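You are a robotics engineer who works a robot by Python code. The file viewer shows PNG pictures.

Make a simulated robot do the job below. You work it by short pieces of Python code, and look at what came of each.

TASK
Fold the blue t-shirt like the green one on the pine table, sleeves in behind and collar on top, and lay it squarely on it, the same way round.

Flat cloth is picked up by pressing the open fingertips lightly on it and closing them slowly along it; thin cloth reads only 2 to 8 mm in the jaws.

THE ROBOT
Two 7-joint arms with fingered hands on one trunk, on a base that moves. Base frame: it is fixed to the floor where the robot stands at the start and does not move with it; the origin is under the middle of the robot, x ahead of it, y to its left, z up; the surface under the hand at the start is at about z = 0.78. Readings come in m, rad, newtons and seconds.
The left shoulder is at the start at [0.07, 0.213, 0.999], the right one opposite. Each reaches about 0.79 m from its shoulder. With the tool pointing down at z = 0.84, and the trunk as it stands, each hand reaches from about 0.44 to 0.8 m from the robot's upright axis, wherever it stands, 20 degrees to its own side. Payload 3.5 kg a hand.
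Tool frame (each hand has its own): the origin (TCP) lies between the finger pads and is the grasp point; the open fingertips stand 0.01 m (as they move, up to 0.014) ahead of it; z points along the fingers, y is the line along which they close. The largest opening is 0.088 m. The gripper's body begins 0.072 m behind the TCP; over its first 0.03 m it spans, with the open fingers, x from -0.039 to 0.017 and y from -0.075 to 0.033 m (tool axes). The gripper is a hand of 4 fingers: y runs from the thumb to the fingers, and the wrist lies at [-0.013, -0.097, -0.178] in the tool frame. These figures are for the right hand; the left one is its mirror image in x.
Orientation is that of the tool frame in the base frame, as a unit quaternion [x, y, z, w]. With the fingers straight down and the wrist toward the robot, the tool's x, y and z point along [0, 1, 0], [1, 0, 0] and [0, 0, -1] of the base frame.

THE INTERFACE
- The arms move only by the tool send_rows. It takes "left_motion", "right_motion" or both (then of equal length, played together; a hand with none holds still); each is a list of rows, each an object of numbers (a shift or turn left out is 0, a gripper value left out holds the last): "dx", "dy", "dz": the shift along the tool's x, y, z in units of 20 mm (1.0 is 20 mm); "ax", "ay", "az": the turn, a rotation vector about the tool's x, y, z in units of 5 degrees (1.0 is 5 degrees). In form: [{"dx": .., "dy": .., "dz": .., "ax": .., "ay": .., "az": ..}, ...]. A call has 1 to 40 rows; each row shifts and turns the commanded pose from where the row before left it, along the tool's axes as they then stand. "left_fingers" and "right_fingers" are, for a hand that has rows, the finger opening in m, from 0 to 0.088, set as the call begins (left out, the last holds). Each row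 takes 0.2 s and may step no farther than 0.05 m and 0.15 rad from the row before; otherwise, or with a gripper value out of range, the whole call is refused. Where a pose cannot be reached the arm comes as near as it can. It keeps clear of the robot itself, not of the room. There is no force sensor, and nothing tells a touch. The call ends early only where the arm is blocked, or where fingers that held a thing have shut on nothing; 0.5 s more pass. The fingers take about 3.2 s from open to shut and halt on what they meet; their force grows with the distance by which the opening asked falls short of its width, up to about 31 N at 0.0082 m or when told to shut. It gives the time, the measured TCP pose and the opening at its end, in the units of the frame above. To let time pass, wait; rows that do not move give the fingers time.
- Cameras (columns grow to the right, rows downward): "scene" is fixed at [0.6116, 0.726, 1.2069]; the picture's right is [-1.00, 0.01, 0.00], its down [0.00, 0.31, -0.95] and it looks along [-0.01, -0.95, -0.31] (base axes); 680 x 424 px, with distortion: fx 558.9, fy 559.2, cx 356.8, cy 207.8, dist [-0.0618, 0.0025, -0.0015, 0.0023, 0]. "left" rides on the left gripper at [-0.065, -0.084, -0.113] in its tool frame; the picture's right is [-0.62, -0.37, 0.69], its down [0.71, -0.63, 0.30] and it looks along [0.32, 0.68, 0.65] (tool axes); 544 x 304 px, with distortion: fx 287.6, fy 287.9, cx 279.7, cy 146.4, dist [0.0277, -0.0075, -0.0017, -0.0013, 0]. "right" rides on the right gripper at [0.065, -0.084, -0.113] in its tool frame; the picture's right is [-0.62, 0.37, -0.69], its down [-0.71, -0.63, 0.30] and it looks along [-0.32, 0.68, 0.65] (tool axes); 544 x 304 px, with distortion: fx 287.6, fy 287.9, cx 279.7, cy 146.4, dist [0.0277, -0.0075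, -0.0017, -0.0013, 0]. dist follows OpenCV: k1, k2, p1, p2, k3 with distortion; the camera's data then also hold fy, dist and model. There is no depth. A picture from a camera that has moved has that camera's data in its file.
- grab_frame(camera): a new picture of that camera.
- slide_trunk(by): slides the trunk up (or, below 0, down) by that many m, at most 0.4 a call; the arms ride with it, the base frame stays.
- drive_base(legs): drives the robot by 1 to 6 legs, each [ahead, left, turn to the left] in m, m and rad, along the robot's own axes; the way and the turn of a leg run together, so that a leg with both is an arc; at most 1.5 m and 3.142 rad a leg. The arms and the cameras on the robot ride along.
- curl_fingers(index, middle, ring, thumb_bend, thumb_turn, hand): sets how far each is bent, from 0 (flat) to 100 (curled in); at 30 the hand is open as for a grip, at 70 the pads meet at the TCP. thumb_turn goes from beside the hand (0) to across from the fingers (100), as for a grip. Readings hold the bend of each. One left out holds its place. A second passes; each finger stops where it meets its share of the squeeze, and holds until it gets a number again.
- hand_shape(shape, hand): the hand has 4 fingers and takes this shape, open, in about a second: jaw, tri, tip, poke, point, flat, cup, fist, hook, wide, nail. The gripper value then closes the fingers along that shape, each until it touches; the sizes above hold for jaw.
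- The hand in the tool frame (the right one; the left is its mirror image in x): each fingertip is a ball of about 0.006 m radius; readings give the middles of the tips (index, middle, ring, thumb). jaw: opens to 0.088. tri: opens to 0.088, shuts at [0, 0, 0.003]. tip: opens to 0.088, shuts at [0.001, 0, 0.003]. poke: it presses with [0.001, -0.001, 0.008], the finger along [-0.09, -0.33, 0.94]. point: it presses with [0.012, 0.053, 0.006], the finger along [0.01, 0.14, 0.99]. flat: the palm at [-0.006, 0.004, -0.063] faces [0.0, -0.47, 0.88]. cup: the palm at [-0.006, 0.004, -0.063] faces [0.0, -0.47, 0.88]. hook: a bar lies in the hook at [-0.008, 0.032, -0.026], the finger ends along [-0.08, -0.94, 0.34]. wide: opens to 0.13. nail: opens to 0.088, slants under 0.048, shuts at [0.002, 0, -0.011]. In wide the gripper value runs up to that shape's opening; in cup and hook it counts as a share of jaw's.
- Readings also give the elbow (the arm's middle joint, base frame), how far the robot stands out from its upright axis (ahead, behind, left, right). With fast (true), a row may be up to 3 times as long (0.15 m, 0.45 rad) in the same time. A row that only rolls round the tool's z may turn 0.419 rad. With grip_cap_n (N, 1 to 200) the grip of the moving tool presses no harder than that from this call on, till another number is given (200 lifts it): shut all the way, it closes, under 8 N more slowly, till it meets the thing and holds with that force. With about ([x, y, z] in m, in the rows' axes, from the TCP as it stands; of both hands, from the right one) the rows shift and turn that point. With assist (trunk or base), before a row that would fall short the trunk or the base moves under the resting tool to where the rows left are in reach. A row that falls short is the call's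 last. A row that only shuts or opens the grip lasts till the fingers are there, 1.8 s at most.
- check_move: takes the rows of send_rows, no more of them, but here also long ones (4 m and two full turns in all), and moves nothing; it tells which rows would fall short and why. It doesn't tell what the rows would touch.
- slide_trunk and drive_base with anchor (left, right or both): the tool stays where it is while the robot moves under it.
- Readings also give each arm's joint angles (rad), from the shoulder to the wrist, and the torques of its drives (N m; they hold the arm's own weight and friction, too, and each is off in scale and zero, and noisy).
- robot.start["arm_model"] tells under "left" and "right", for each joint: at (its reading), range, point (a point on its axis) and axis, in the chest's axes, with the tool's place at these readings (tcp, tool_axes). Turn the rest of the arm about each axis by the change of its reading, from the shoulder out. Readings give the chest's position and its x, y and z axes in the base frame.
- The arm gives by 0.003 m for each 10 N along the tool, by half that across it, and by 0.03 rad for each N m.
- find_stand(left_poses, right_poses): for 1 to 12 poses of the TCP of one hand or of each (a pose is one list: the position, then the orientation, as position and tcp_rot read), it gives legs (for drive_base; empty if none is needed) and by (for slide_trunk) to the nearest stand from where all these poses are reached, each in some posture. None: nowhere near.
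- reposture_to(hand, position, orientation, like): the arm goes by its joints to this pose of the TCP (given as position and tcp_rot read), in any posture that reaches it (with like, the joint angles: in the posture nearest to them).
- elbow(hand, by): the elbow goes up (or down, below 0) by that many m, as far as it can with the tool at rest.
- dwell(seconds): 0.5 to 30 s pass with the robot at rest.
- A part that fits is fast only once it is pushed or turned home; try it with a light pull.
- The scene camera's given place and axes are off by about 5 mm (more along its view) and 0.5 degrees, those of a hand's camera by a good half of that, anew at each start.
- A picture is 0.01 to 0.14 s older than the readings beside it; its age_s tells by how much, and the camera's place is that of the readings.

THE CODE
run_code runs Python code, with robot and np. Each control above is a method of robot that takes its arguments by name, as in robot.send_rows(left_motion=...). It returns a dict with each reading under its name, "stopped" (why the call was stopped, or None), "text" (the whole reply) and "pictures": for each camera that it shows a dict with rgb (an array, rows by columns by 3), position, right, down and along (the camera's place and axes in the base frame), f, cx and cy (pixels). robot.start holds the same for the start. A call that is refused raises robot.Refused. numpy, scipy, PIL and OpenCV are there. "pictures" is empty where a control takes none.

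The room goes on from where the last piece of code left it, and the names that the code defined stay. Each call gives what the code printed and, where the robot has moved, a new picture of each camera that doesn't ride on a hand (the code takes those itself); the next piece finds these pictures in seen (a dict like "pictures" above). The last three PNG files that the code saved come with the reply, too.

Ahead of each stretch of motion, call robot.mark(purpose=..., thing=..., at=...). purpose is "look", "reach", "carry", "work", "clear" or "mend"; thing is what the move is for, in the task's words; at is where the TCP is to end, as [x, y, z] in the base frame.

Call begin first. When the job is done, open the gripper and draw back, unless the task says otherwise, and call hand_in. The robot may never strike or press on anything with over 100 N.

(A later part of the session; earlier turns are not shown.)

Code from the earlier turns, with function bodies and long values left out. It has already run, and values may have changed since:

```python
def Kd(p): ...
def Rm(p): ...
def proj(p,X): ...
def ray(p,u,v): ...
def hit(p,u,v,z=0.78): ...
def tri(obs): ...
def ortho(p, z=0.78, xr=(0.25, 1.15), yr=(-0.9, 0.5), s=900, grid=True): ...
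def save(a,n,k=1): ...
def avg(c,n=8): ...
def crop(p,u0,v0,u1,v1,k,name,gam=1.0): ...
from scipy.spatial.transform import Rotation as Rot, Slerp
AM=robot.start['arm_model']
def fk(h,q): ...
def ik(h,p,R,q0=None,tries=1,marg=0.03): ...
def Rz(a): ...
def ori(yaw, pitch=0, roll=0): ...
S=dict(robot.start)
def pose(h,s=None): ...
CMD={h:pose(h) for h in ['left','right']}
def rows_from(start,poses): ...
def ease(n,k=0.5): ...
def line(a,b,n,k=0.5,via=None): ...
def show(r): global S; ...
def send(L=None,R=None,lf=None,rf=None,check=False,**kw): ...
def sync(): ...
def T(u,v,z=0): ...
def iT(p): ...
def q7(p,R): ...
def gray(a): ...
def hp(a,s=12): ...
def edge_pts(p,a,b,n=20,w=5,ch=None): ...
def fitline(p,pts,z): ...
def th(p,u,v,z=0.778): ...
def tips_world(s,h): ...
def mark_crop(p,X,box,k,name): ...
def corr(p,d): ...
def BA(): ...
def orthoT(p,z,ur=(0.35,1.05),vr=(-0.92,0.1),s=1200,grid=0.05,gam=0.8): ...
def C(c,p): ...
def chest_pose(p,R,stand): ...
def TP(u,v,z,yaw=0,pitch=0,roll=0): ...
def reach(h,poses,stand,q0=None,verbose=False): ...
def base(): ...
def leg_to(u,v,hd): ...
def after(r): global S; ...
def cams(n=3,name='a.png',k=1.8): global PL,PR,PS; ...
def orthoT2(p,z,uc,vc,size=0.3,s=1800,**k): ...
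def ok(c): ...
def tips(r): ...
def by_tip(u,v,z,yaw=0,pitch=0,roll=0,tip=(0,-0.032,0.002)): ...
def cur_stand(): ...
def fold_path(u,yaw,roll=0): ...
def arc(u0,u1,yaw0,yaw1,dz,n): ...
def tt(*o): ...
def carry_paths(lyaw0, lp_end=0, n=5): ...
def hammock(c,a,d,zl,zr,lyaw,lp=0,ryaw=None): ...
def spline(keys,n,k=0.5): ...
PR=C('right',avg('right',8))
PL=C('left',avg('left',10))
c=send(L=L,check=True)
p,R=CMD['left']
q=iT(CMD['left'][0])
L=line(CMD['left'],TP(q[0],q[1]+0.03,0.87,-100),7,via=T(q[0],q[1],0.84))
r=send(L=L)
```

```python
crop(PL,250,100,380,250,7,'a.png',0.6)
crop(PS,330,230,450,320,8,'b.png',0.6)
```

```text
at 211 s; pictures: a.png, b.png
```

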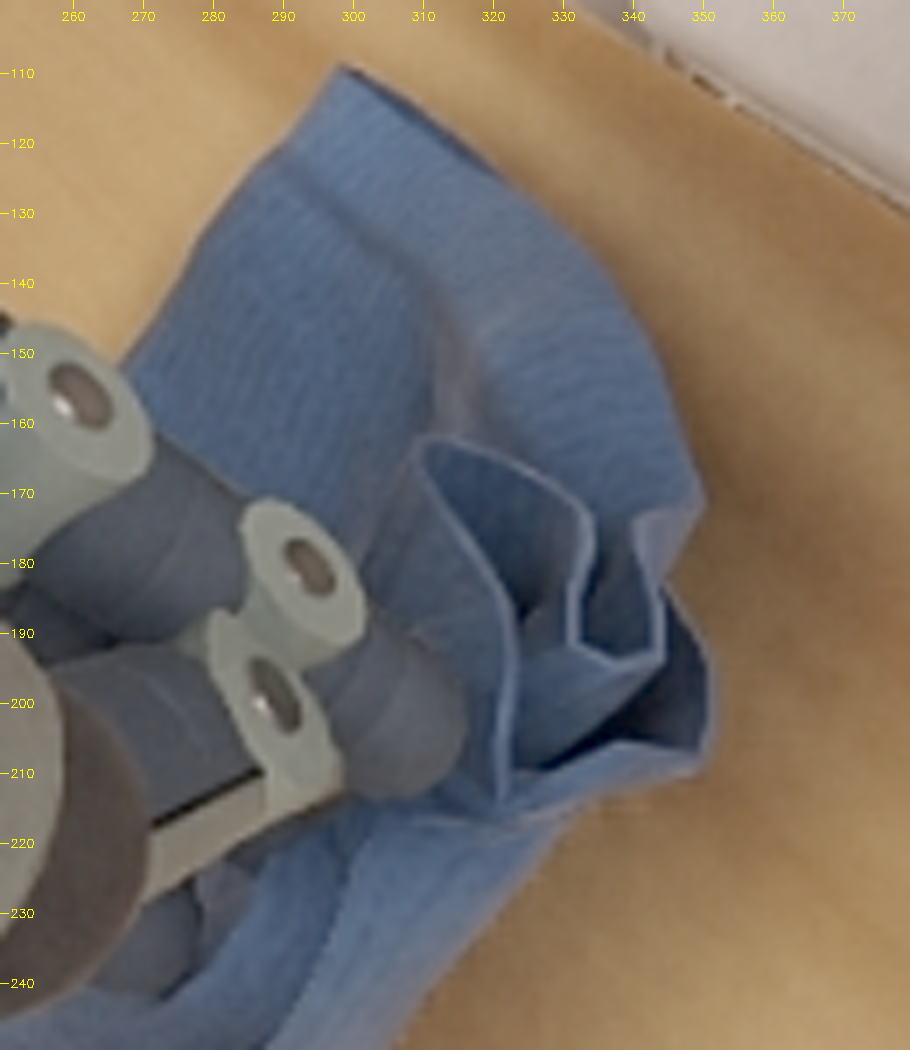

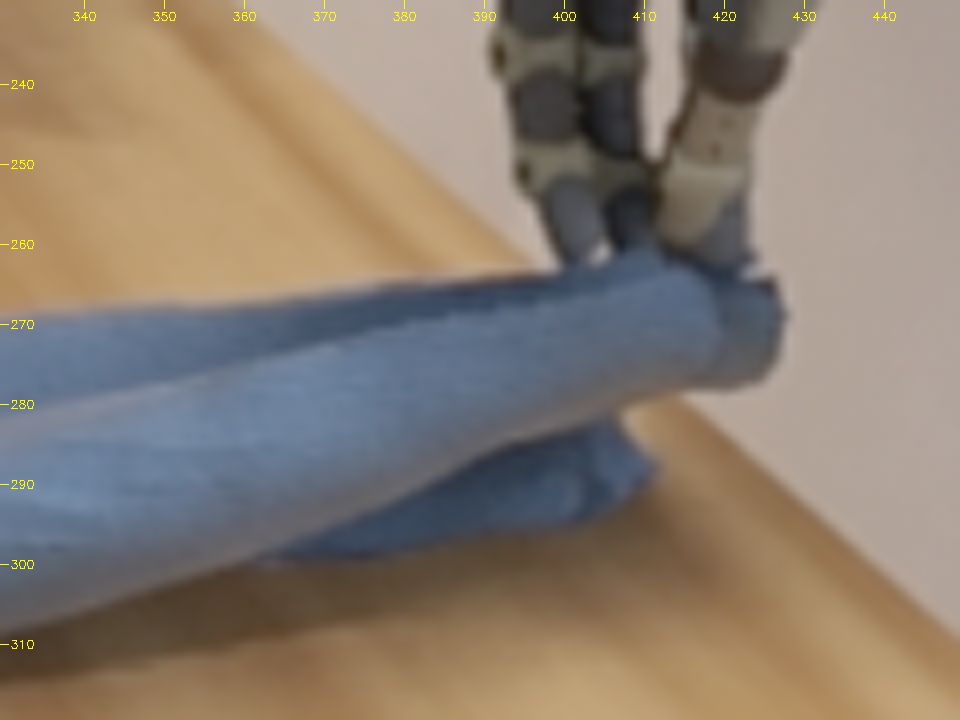

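```python
goal=TP(0.52,-0.17,1.10,-55,25)
robot.mark(purpose='mend',thing='left hem corner of the blue t-shirt',at=goal[0].tolist())
L=line(CMD['left'],goal,14,via=T(0.46,-0.21,1.0))
c=send(L=L,check=True);print(c['text'][:300])
if ok(c):
    r=send(L=L); tips(r)
    cams(3,'a.png')
```

```text
every row is in reach
left fingertips at the last pose, as now bent (base frame): [[0.542, 0.01, 1.096], [0.556, 0.019, 1.095], [0.56, 0.032, 1.098], [0.55, 0.013, 1.099]]
t 213.9 stopped None base [0.0916, -0.2181, 0.348] chest z 1.099 out [0.55, 0.26, 0.49, 0.54]
left [0.5481 0.0118 1.0989] err mm [ 1.2 -0.6 -1.1] rot err [-0.1 -0.2 -0.1] w 0.0 q [2.508, 0.799, 0.874, 1.977, 0.239, -0.222, -1.042] tq [10.91, -3.28, 5.07, -3.17, -1.35, 0.36, -0.06]
right [ 0.5717 -0.2966  0.8997] err mm [ 0.6  0.6 -0.3] rot err [-0.1  0.1 -0.2] w 0.0403 q [2.498, 1.1, 0.623, 2.25, 0.766, -0.002, -1.112] tq [8.67, -5.55, 5.33, -1.47, -0.59, 0.16, -0.02]
left tips z tool [0.0007, 0.0056, 0.0005, 0.0004] y [-0.0044, 0.0006, -0.0009, 0.0023] bend [73.0, 71.0, 72.0, 74.0, 100.0]
right tips z tool [0.0027, 0.0032, -0.0011, 0.0029] y [0.0259, 0.0266, 0.0259, -0.0274] bend [52.0, 52.0, 52.0, 52.0, 100.0]
at 216 s; pictures: scene, a.png
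```

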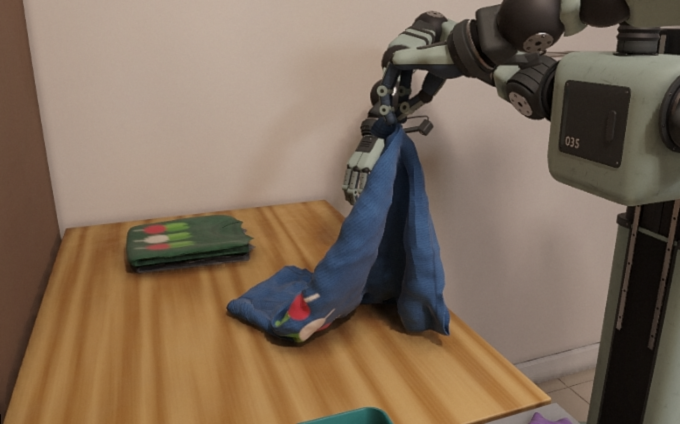

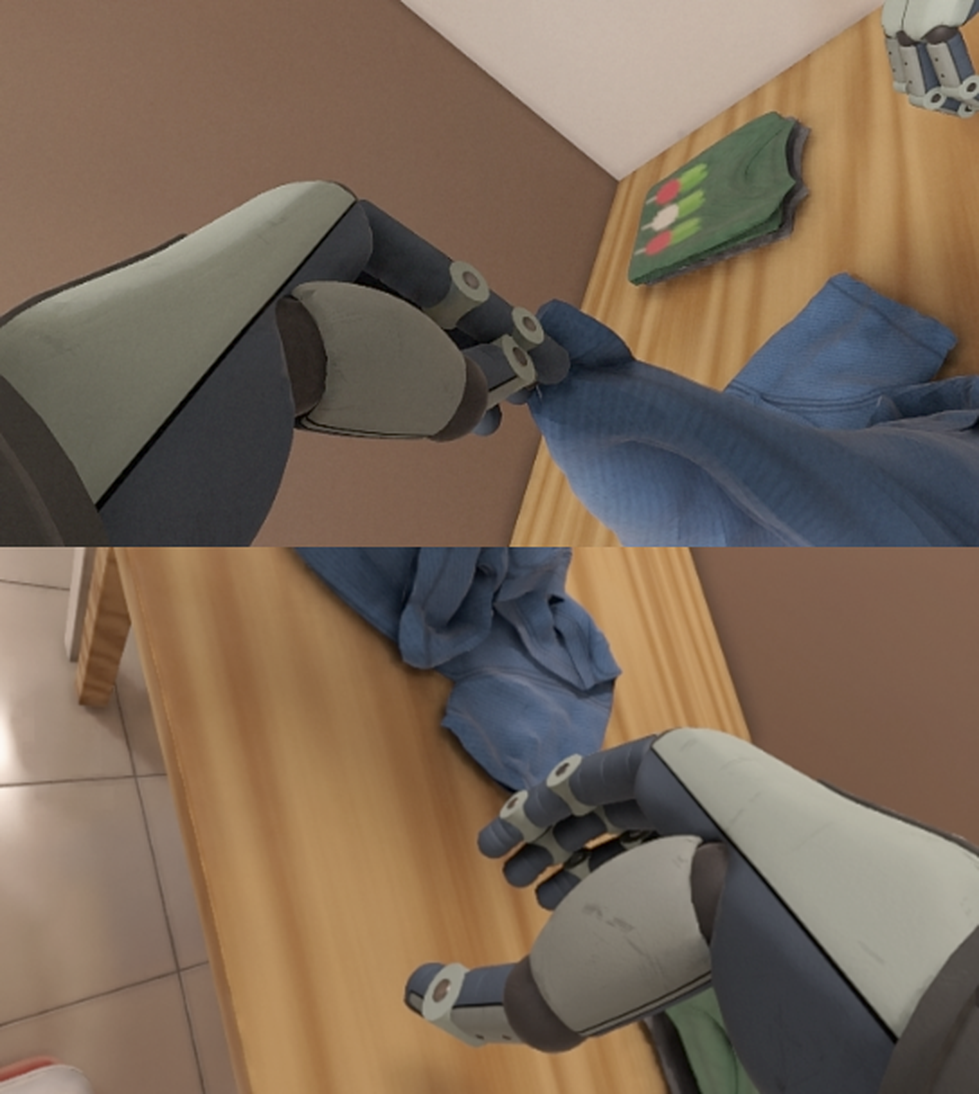

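```python
crop(PS,220,110,480,360,4,'a.png',0.6)
crop(PR,150,0,360,150,5,'b.png',0.6)
for q in [(448,334),(440,328),(410,334),(398,305),(365,303),(300,344),(228,305)]:
    print(q,iT(hit(PS,*q,0.782)).round(3))
```

```text
(448, 334) [ 0.442 -0.15   0.782]
(440, 328) [ 0.444 -0.169  0.782]
(410, 334) [ 0.494 -0.169  0.782]
(398, 305) [ 0.473 -0.258  0.782]
(365, 303) [ 0.521 -0.283  0.782]
(300, 344) [ 0.653 -0.198  0.782]
(228, 305) [ 0.733 -0.352  0.782]
at 216 s; pictures: a.png, b.png
```

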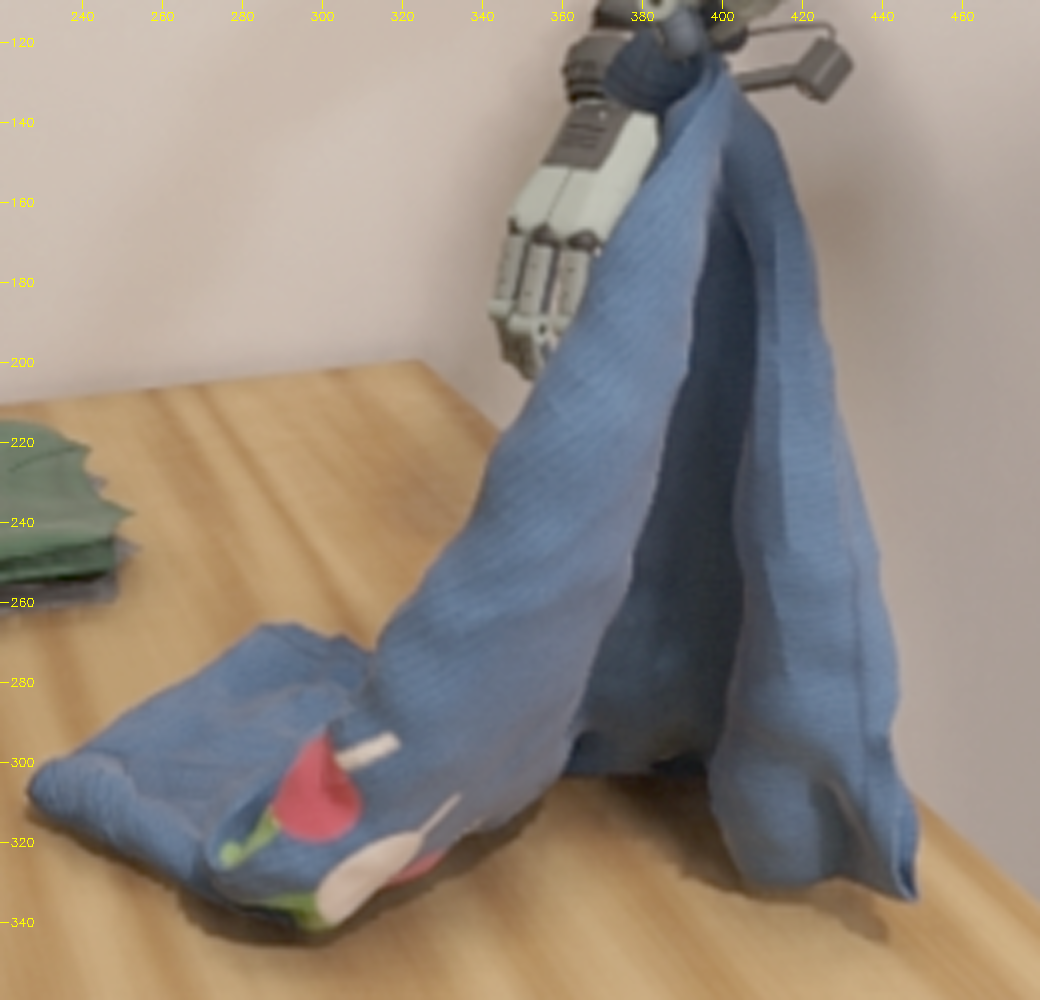

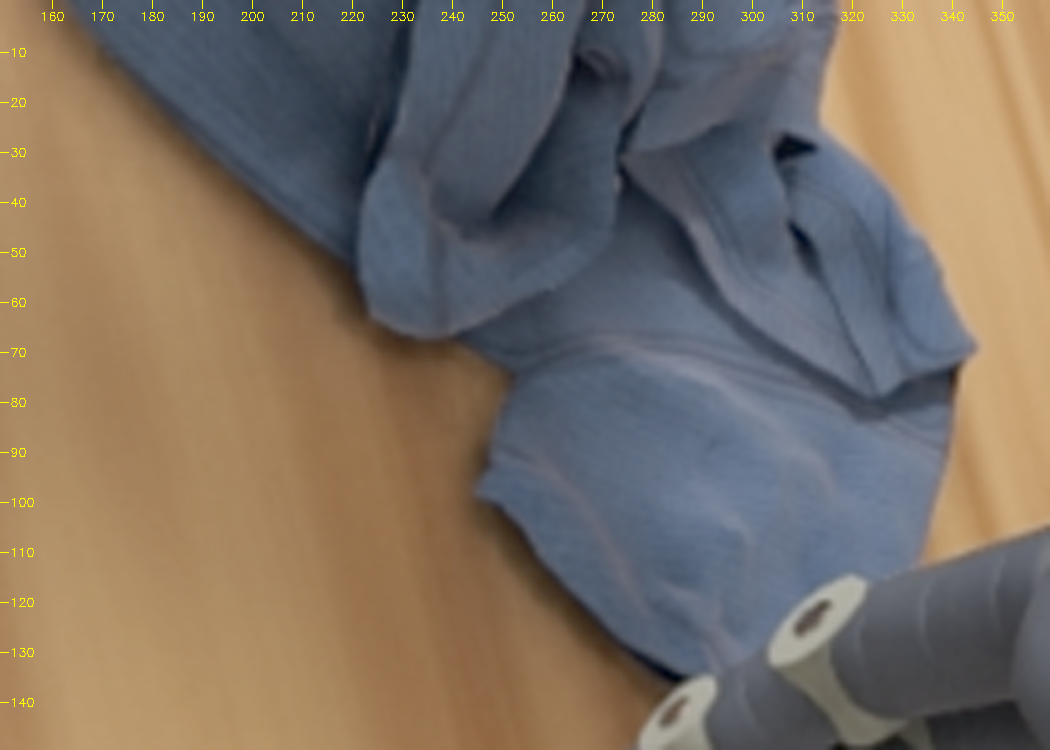

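```python
goal=TP(0.41,-0.29,0.86,50,10,-10)
robot.mark(purpose='mend',thing='right hem corner of the blue t-shirt',at=T(0.46,-0.17,0.81).tolist())
Rr=line(CMD['right'],goal,9)
c=send(R=Rr,check=True);print(c['text'][:300])
if ok(c):
    r=send(R=Rr,rf=0.06)
    cams(3,'a.png')
```

```text
every row is in reach
right fingertips at the last pose, as now bent (base frame): [[0.489, -0.111, 0.86], [0.502, -0.116, 0.863], [0.514, -0.122, 0.868], [0.475, -0.162, 0.852]]
t 218.4 stopped None base [0.0916, -0.2181, 0.348] chest z 1.0988 out [0.55, 0.26, 0.49, 0.44]
left [0.5478 0.0128 1.0991] err mm [ 0.9  0.4 -0.9] rot err [-0.1 -0.2 -0.1] w 0.0 q [2.508, 0.799, 0.874, 1.977, 0.239, -0.222, -1.044] tq [10.29, -3.35, 5.31, -3.2, -1.26, 0.31, -0.03]
right [ 0.4837 -0.1365  0.8592] err mm [ 0.7  0.8 -0.8] rot err [ 0.  -0.1 -0.2] w 0.0592 q [2.073, 0.602, 0.819, 2.461, 0.414, 0.735, -1.031] tq [10.41, -0.6, 4.22, -0.18, -0.72, 0.29, -0.13]
at 218 s; pictures: scene, a.png
```

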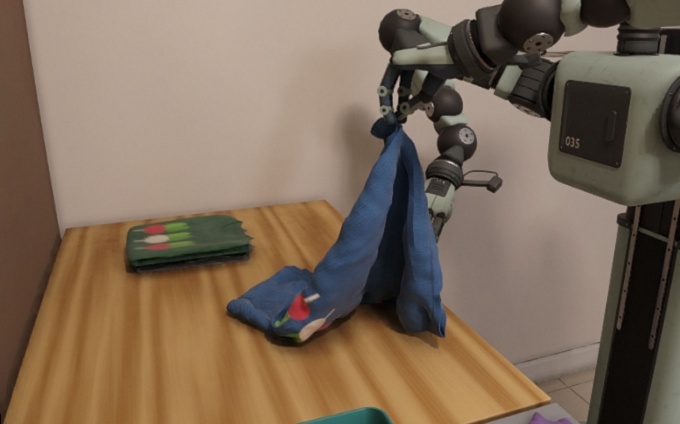

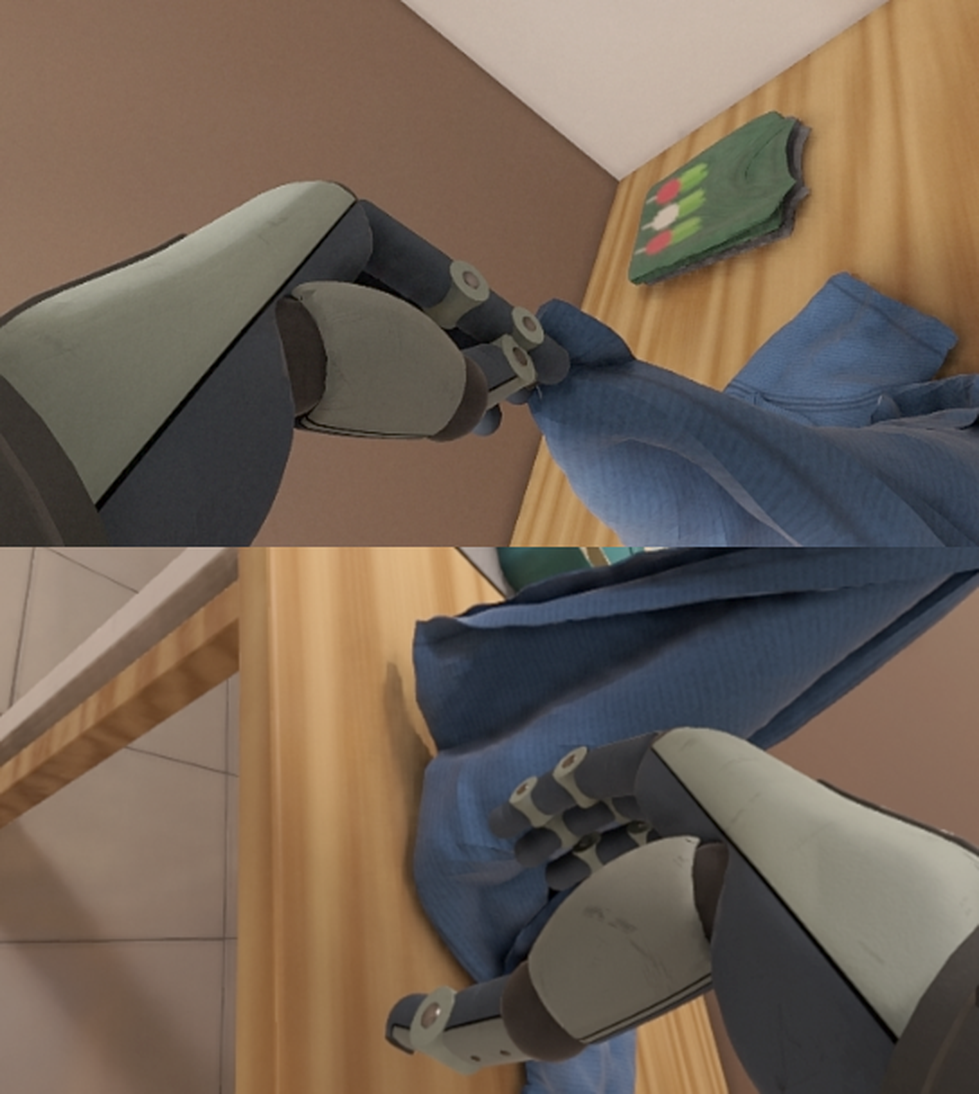

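```python
crop(PR,190,0,400,260,4,'a.png',0.55)
crop(PS,350,220,470,350,8,'b.png',0.55)
print(tt((PR,231,42),(PS,444,336)))
for q in [(231,42),(243,114),(236,125),(230,175),(243,215),(270,240)]:
    print(q,[iT(hit(PR,*q,z)).round(3).tolist() for z in (0.782,0.80)])
print([iT(t).round(3) for t in tips_world(S,'right')], iT(PR['position']))
```

```text
(array([ 0.4685, -0.1225,  0.801 ]), array([0.004, 0.004]))
(231, 42) [[0.498, -0.098, 0.782], [0.474, -0.122, 0.8]]
(243, 114) [[0.505, -0.183, 0.782], [0.48, -0.198, 0.8]]
(236, 125) [[0.492, -0.199, 0.782], [0.468, -0.212, 0.8]]
(230, 175) [[0.476, -0.251, 0.782], [0.454, -0.258, 0.8]]
(243, 215) [[0.488, -0.286, 0.782], [0.465, -0.289, 0.8]]
(270, 240) [[0.526, -0.309, 0.782], [0.499, -0.31, 0.8]]
[array([ 0.431, -0.259,  0.862]), array([ 0.441, -0.269,  0.864]), array([ 0.45 , -0.277,  0.869]), array([ 0.388, -0.317,  0.85 ])] [ 0.28415582 -0.31246248  0.9413197 ]
at 218 s; pictures: a.png, b.png
```

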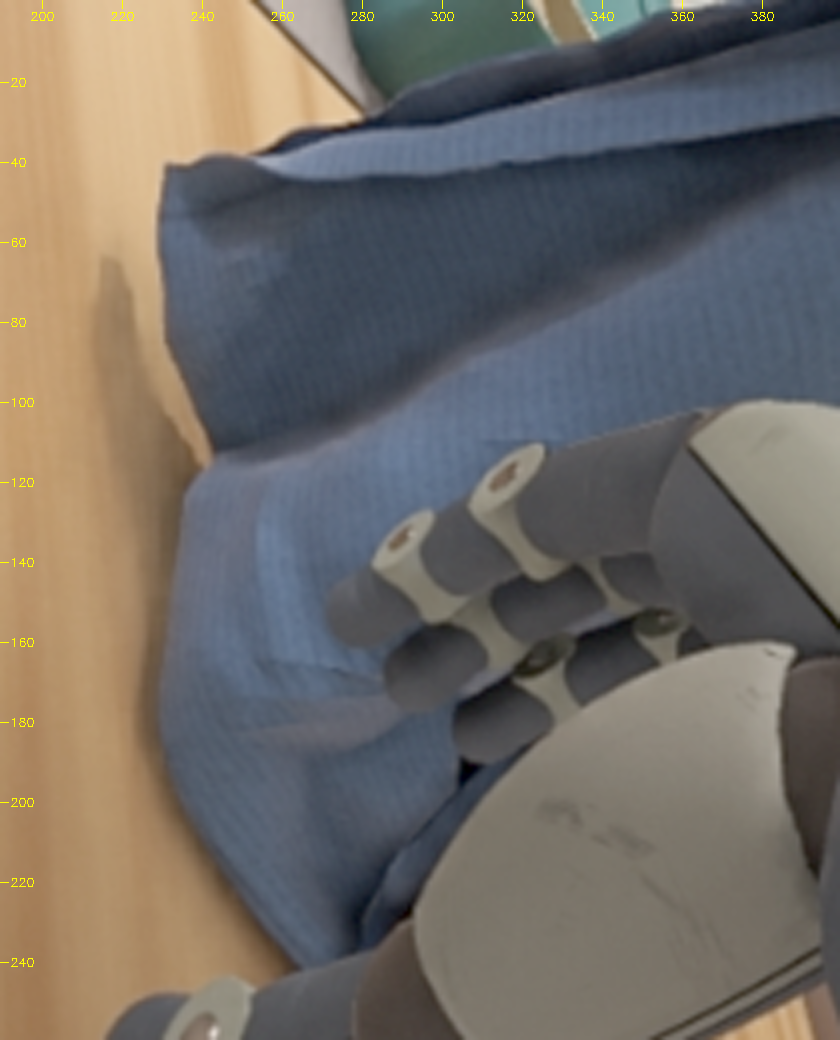

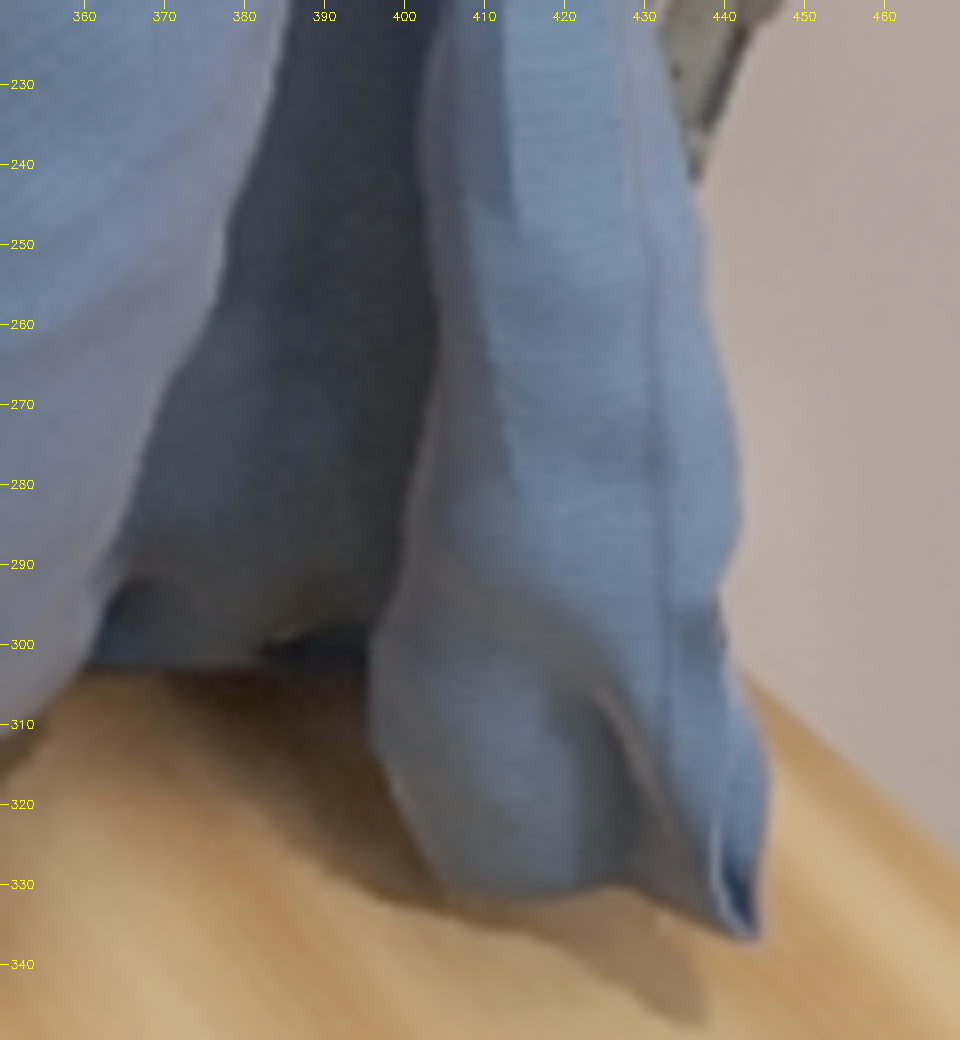

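```python
st=cur_stand()
for yaw,pitch,roll in [(60,0,-45),(50,0,-40),(45,10,-40),(40,15,-35),(55,10,-45)]:
    p,R=TP(0.474,-0.14,0.82,yaw,pitch,roll)
    zt=iT(R[:,2]);yt=iT(R[:,1])
    pre=(p-0.06*R[:,2],R)
    print(yaw,pitch,roll,zt.round(2),yt.round(2),iT(pre[0]).round(3),reach('right',[pre,(p,R)],st,verbose=False))
keys=[(0.41,-0.29,0.86,50,10,-10),(0.385,-0.215,0.872,50,6,-25),(0.40,-0.135,0.878,50,2,-38),(0.443,-0.117,0.862,50,0,-42)]
Rr=spline(keys,11)
c=send(R=Rr,check=True);print(c['text'][:400])
print(AM['right']['range'])
```

```text
60 0 -45 [ 0.61 -0.35 -0.71] [0.5  0.87 0.  ] [ 0.437 -0.119  0.862] [0, 0]
50 0 -40 [ 0.49 -0.41 -0.77] [0.64 0.77 0.  ] [ 0.444 -0.115  0.866] [0, 0]
45 10 -40 [ 0.55 -0.36 -0.75] [0.7  0.7  0.17] [ 0.441 -0.118  0.865] [20, 0]
40 15 -35 [ 0.53 -0.3  -0.79] [0.74 0.62 0.26] [ 0.442 -0.122  0.867] [0, 0]
55 10 -45 [ 0.65 -0.3  -0.7 ] [0.56 0.81 0.17] [ 0.435 -0.122  0.862] [15, 0]
right hand would fall short: row 7, 8 (row 7: the arm would meet the robot's body; short by 0.023 m and 0.07 rad; another posture of the arm reaches the last pose; with assist the robot looks for a place from which the rows are in reach)
right fingertips at the last pose, as now bent (base frame): [[0.469, 0.071, 0.856], [0.479, 0.068, 0.865], [0.487, 0.065, 0.877], [0.447, 0.003, 0.859]]
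[[-1.15192, 2.96706], [-0.40143, 2.56563], [-2.56563, 2.56563], [0.03491, 2.51327], [-1.46608, 1.46608], [-2.00713, 2.00713], [-3.00197, 3.00197]]
at 218 s; pictures: scene
```

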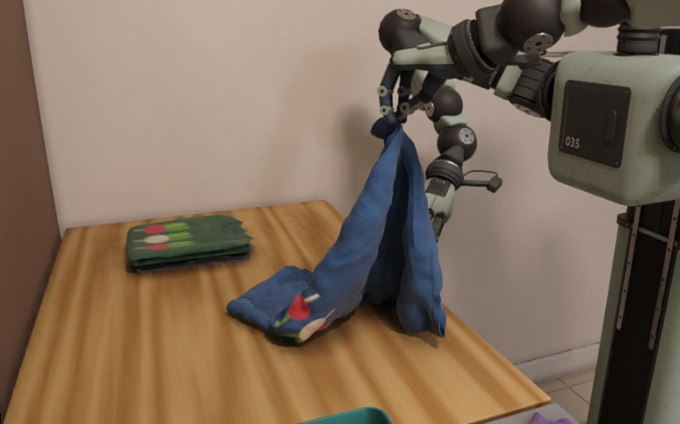

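```python
for yaw,roll,umin in [(60,-42,0.39),(70,-42,0.395),(60,-35,0.40),(50,-35,0.40),(55,-30,0.40)]:
    p,R=TP(0.474,-0.14,0.82,yaw,0,roll); pre=iT(p-0.05*R[:,2])
    keys=[(0.41,-0.29,0.86,50,10,-10),(umin,-0.215,0.868,(50+yaw)/2,5,-22),(umin+0.012,-0.145,0.87,yaw,0,roll+8),(*pre,yaw,0,roll)]
    Rr=spline(keys,11)+line((p-0.05*R[:,2],R),(p,R),4)
    c=send(R=Rr,check=True);print(yaw,roll,umin,pre.round(3),c['text'][:170])
print(iT(S['right_elbow']))
```

```text
60 -42 0.39 [ 0.445 -0.123  0.857] every row is in reach
right fingertips at the last pose, as now bent (base frame): [[0.5, 0.061, 0.814], [0.51, 0.059, 0.823], [0.518, 0.058, 0.835], [0.49, -0.01, 0.817]
70 -42 0.395 [ 0.443 -0.129  0.857] every row is in reach
right fingertips at the last pose, as now bent (base frame): [[0.494, 0.062, 0.814], [0.504, 0.062, 0.823], [0.512, 0.062, 0.835], [0.496, -0.01, 0.
60 -35 0.4 [ 0.449 -0.126  0.861] every row is in reach
right fingertips at the last pose, as now bent (base frame): [[0.499, 0.062, 0.814], [0.51, 0.06, 0.822], [0.52, 0.058, 0.833], [0.49, -0.01, 0.817]
50 -35 0.4 [ 0.452 -0.122  0.861] every row is in reach
right fingertips at the last pose, as now bent (base frame): [[0.505, 0.06, 0.814], [0.516, 0.056, 0.822], [0.525, 0.053, 0.833], [0.484, -0.009, 0.
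55 -30 0.4 [ 0.454 -0.126  0.863] every row is in reach
right fingertips at the last pose, as now bent (base frame): [[0.502, 0.061, 0.814], [0.514, 0.058, 0.821], [0.524, 0.055, 0.831], [0.487, -0.009, 0
[ 0.3212445  -0.59668301  1.2049    ]
at 218 s; pictures: scene
```

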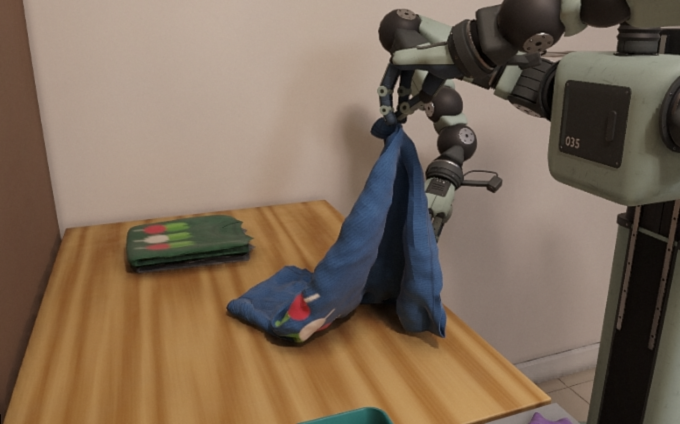

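```python
yaw,roll,umin=58,-41,0.392
p,R=TP(0.474,-0.14,0.82,yaw,0,roll); pre=iT(p-0.05*R[:,2])
keys=[(0.41,-0.29,0.86,50,10,-10),(umin,-0.215,0.868,(50+yaw)/2,5,-22),(umin+0.012,-0.145,0.87,yaw,0,roll+8),(*pre,yaw,0,roll)]
Rr=spline(keys,12)
c=send(R=Rr,check=True);print(c['text'][:100])
if ok(c):
    r=send(R=Rr,rf=0.07)
    cams(3,'a.png')
    print([iT(t).round(3) for t in tips_world(S,'right')])
```

```text
every row is in reach
right fingertips at the last pose, as now bent (base frame): [[0.469, 0.068, 0
t 222.3 stopped None base [0.0916, -0.218, 0.348] chest z 1.0986 out [0.55, 0.26, 0.49, 0.28]
left [0.5478 0.0136 1.0987] err mm [ 0.9  1.2 -1.3] rot err [-0.1 -0.2 -0.1] w 0.0 q [2.506, 0.798, 0.874, 1.976, 0.239, -0.22, -1.042] tq [10.65, -3.46, 5.37, -3.31, -1.25, 0.29, -0.01]
right [0.4627 0.0332 0.8563] err mm [ 1.1  0.7 -1.4] rot err [-0.2  0.   0. ] w 0.0694 q [1.979, -0.377, 1.134, 1.834, 1.253, 0.644, -0.545] tq [10.17, 3.82, 4.06, -1.51, 0.52, 0.52, 0.06]
[array([ 0.468, -0.087,  0.851]), array([ 0.477, -0.093,  0.86 ]), array([ 0.484, -0.097,  0.871]), array([ 0.427, -0.159,  0.854])]
at 222 s; pictures: scene, a.png
```

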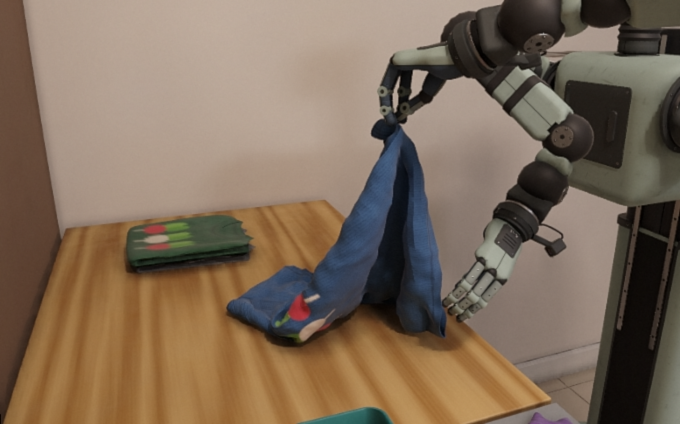

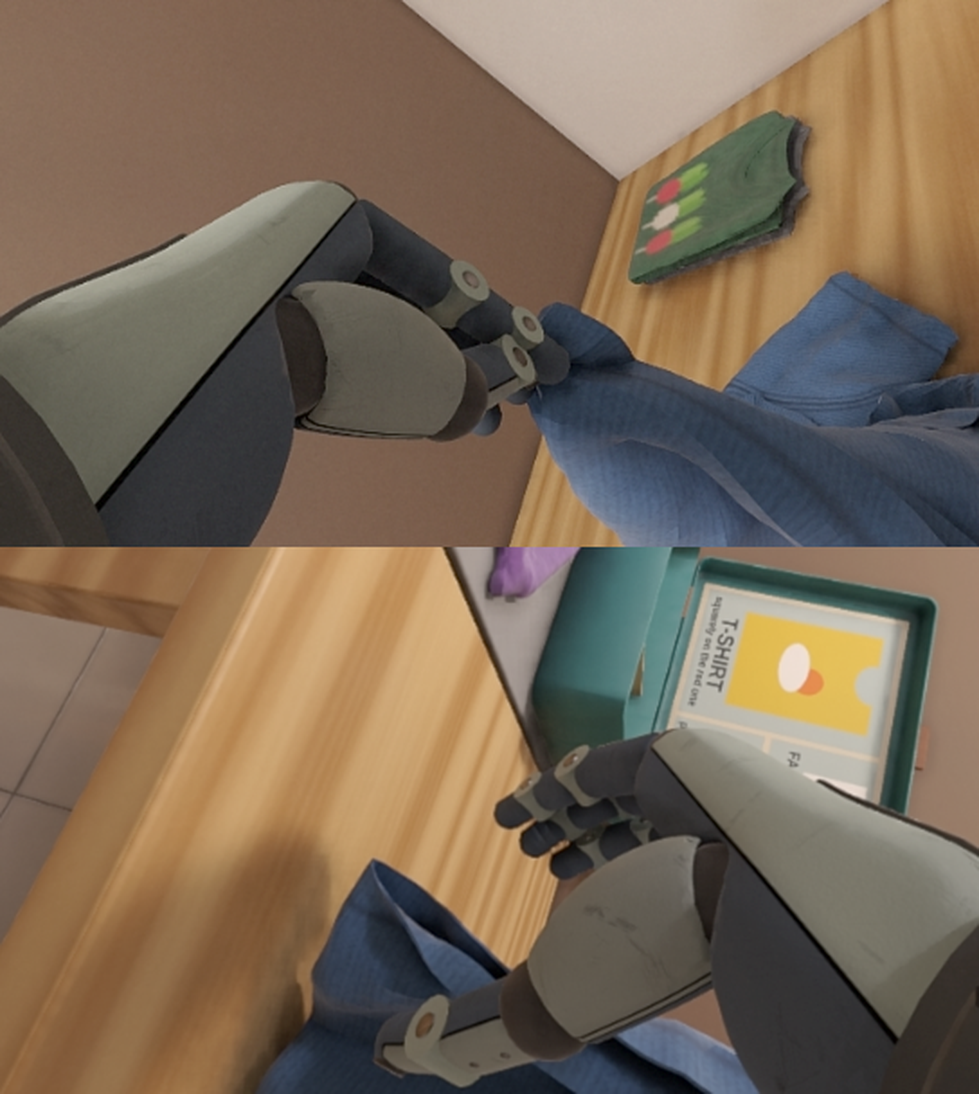

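```python
crop(PR,140,130,330,304,5,'a.png',0.55)
print(tt((PR,208,174),(PS,444,336)))
print(tt((PR,174,236),(PS,427,330)))
X=tri([(PR,208,174),(PS,444,336)])[0]
p,R=pose('right'); print('corner in tool',R.T@(X-p))
```

```text
(array([ 0.4692, -0.1168,  0.805 ]), array([0.0024, 0.0024]))
(array([ 0.4741, -0.1591,  0.7942]), array([0.0041, 0.0041]))
corner in tool [0.02195844 0.01640031 0.04887493]
at 222 s; pictures: a.png
```

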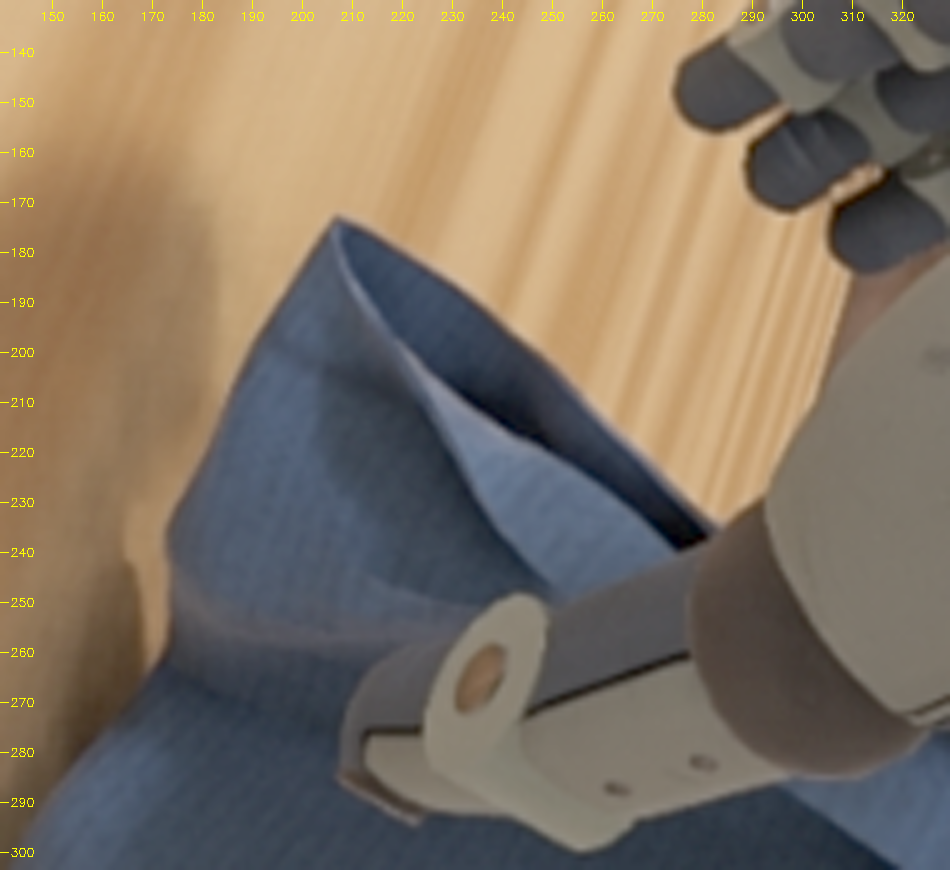

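```python
goal=TP(0.476,-0.137,0.818,52,0,-40)
robot.mark(purpose='mend',thing='right hem corner of the blue t-shirt',at=goal[0].tolist())
Rr=line(CMD['right'],goal,5)
c=send(R=Rr,check=True);print(c['text'][:100])
if ok(c):
    r=send(R=Rr)
    PR=C('right',avg('right',2)); crop(PR,140,100,360,304,4,'b.png',0.55)
    r=send(R=[goal],rf=0.0); tips(r)
    if r['right_width']>0.008: r=send(R=[goal]*3); tips(r)
    cams(3,'a.png')
```

```text
every row is in reach
right fingertips at the last pose, as now bent (base frame): [[0.507, 0.068, 0
t 223.8 stopped None base [0.0916, -0.2181, 0.348] chest z 1.0991 out [0.55, 0.26, 0.49, 0.28]
left [0.5477 0.0135 1.0988] err mm [ 0.8  1.1 -1.2] rot err [-0.  -0.3 -0.1] w 0.0 q [2.506, 0.798, 0.874, 1.977, 0.239, -0.22, -1.042] tq [10.14, -2.99, 5.14, -3.21, -1.3, 0.3, -0.04]
right [0.4958 0.0292 0.817 ] err mm [ 1.3  0.3 -1. ] rot err [ 0.1 -0.2  0.1] w 0.0694 q [1.826, -0.351, 1.058, 1.691, 1.229, 0.714, -0.597] tq [11.26, 2.34, 3.95, -1.21, 0.26, 0.64, -0.02]
t 227.9 stopped None base [0.0916, -0.2181, 0.348] chest z 1.099 out [0.55, 0.26, 0.49, 0.28]
left [0.5477 0.0137 1.0987] err mm [ 0.8  1.3 -1.3] rot err [-0.2 -0.3 -0.1] w 0.0 q [2.506, 0.798, 0.874, 1.977, 0.237, -0.22, -1.042] tq [10.34, -3.36, 5.28, -3.35, -1.26, 0.3, -0.02]
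right [0.4956 0.0292 0.817 ] err mm [ 1.1  0.3 -1. ] rot err [ 0.1 -0.2  0.1] w 0.0 q [1.826, -0.351, 1.058, 1.693, 1.229, 0.714, -0.597] tq [11.44, 2.19, 4.17, -1.56, 0.34, 0.52, -0.04]
left tips z tool [0.0007, 0.0056, 0.0005, 0.0004] y [-0.0044, 0.0006, -0.0009, 0.0023] bend [73.0, 71.0, 72.0, 74.0, 100.0]
right tips z tool [0.0043, 0.0031, 0.0002, 0.0036] y [0.0017, 0.0017, -0.0011, -0.007] bend [70.0, 71.0, 72.0, 70.0, 100.0]
at 228 s; pictures: scene, b.png, a.png
```

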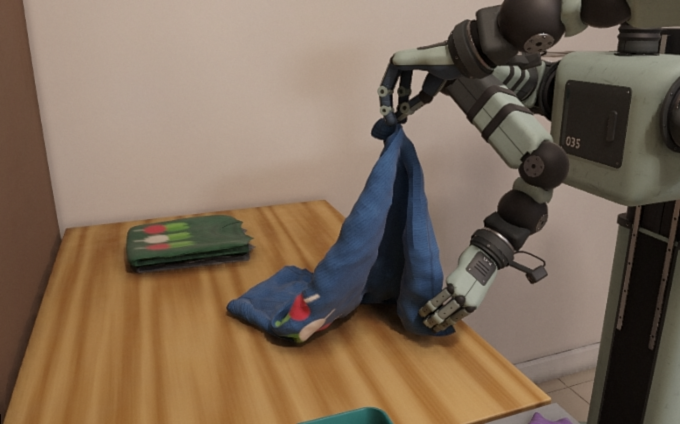

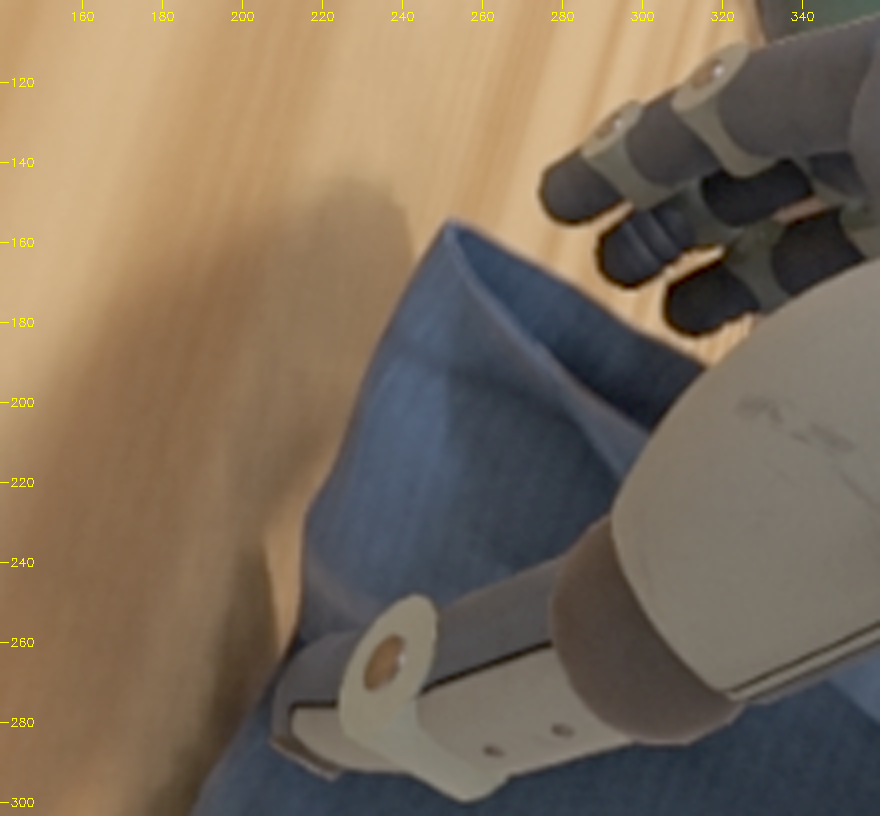

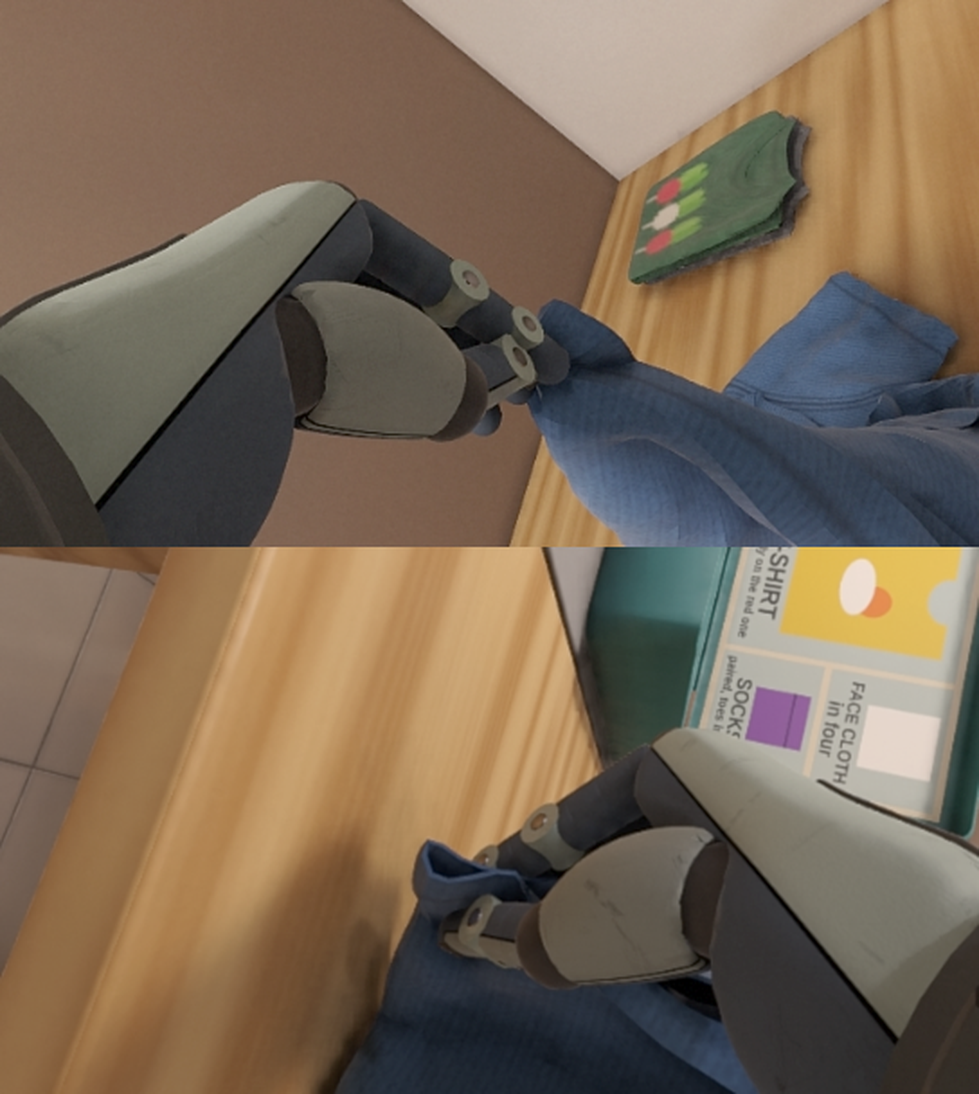

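```python
print(S['time_s'],cur_stand(),[iT(CMD[h][0]).round(3) for h in CMD],[iT(pose(h)[0]).round(3) for h in CMD])
st=(0.09,-0.245,0,1.27)
for h,sg in (('left',1),('right',-1)):
    v=-0.25+sg*0.148
    print(h,reach(h,[TP(0.92,v,1.33,-sg*15,58),TP(0.90,v,1.33,-sg*15,55),TP(0.8,v,1.2,-sg*25,45),TP(0.6,v,1.0,-sg*40,25),TP(0.45,v,0.86,-sg*55,10),TP(0.385,v,0.80,-sg*60,0)],st))
l0=iT(CMD['left'][0]); r0=iT(CMD['right'][0]); m0=(l0+r0)/2; d0=(l0-r0); m1=np.array([0.60,-0.25,1.16]); d1=np.array([0,0.293,0])
n=18; ts=np.clip(ease(n,0.5),0,1)
slL=Slerp([0,1],Rot.from_matrix([CMD['left'][1],TP(0,0,0,-35,38)[1]])); slR=Slerp([0,1],Rot.from_matrix([CMD['right'][1],TP(0,0,0,35,38)[1]]))
L=[];Rr=[]
for t in ts:
    a=d0/np.linalg.norm(d0)*(1-t)+d1/np.linalg.norm(d1)*t; a/=np.linalg.norm(a); d=a*(np.linalg.norm(d0)*(1-t)+0.293*t)
    m=m0+(m1-m0)*np.array([t**2.5,1-(1-t)**1.5,t**1.3])
    L.append((T(*(m+d/2)),slL(t).as_matrix())); Rr.append((T(*(m-d/2)),slR(t).as_matrix()))
for a,b in list(zip(L,Rr))[::2]: print(iT(a[0]).round(3),iT(b[0]).round(3))
c=send(L=L,R=Rr,check=True);print(c['text'][:300])
```

```text
227.9 (np.float64(0.01395485260416457), np.float64(-0.23614282137891898), np.float64(0.5389312705526486), 1.099) [array([ 0.52, -0.17,  1.1 ]), array([ 0.476, -0.137,  0.818])] [array([ 0.521, -0.169,  1.099]), array([ 0.477, -0.137,  0.817])]
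left [0, 0, 0, 0, 0, 0]
right [0, 0, 0, 0, 0, 0]
[ 0.52  -0.17   1.103] [ 0.476 -0.146  0.82 ]
[ 0.521 -0.167  1.114] [ 0.476 -0.172  0.829]
[ 0.522 -0.159  1.129] [ 0.479 -0.21   0.848]
[ 0.526 -0.141  1.143] [ 0.486 -0.26   0.882]
[ 0.533 -0.119  1.148] [ 0.499 -0.312  0.934]
[ 0.543 -0.104  1.145] [ 0.52  -0.354  0.998]
[ 0.558 -0.1    1.144] [ 0.545 -0.379  1.061]
[ 0.576 -0.101  1.149] [ 0.57  -0.391  1.111]
[ 0.593 -0.103  1.156] [ 0.591 -0.396  1.147]
every row is in reach
left fingertips at the last pose, as now bent (base frame): [[0.597, 0.098, 1.155], [0.607, 0.11, 1.155], [0.606, 0.124, 1.158], [0.603, 0.103, 1.16]]
right fingertips at the last pose, as now bent (base frame): [[0.695, -0.168, 1.158], [0.708, -0.176, 1.158], [0.716, -0.189, 1
at 228 s; pictures: scene
```

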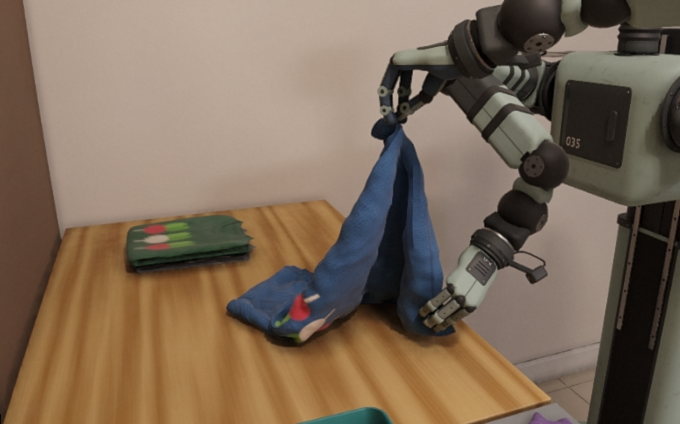

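```python
robot.mark(purpose='mend',thing='blue t-shirt, spread by its hem corners',at=Rr[-1][0].tolist())
r=send(L=L,R=Rr); tips(r)
cams(3,'a.png')
```

```text
t 232.0 stopped None base [0.0916, -0.2181, 0.348] chest z 1.0981 out [0.61, 0.26, 0.5, 0.52]
left [0.6017 0.0998 1.1588] err mm [ 1.4 -1.9 -1.2] rot err [-0.1 -0.1 -0.3] w 0.0 q [2.536, 0.853, 0.843, 1.862, 0.227, 0.009, -0.974] tq [9.78, -2.96, 4.11, -4.93, -0.12, 0.99, -0.2]
right [ 0.6966 -0.1743  1.1599] err mm [-1.   0.4 -0.1] rot err [-0.5 -0.1  0.7] w 0.0 q [2.395, 1.018, 1.098, 1.848, 0.421, -0.04, -1.119] tq [11.27, -1.54, 5.85, -4.66, -0.53, 1.4, 0.0]
left tips z tool [0.0023, 0.0056, 0.0005, -0.0002] y [-0.003, 0.0006, -0.0009, 0.0039] bend [72.0, 71.0, 72.0, 74.0, 100.0]
right tips z tool [0.0032, 0.0031, 0.0013, 0.0036] y [0.0018, 0.0017, 0.0002, -0.0063] bend [70.0, 71.0, 71.0, 70.0, 100.0]
at 234 s; pictures: scene, a.png
```

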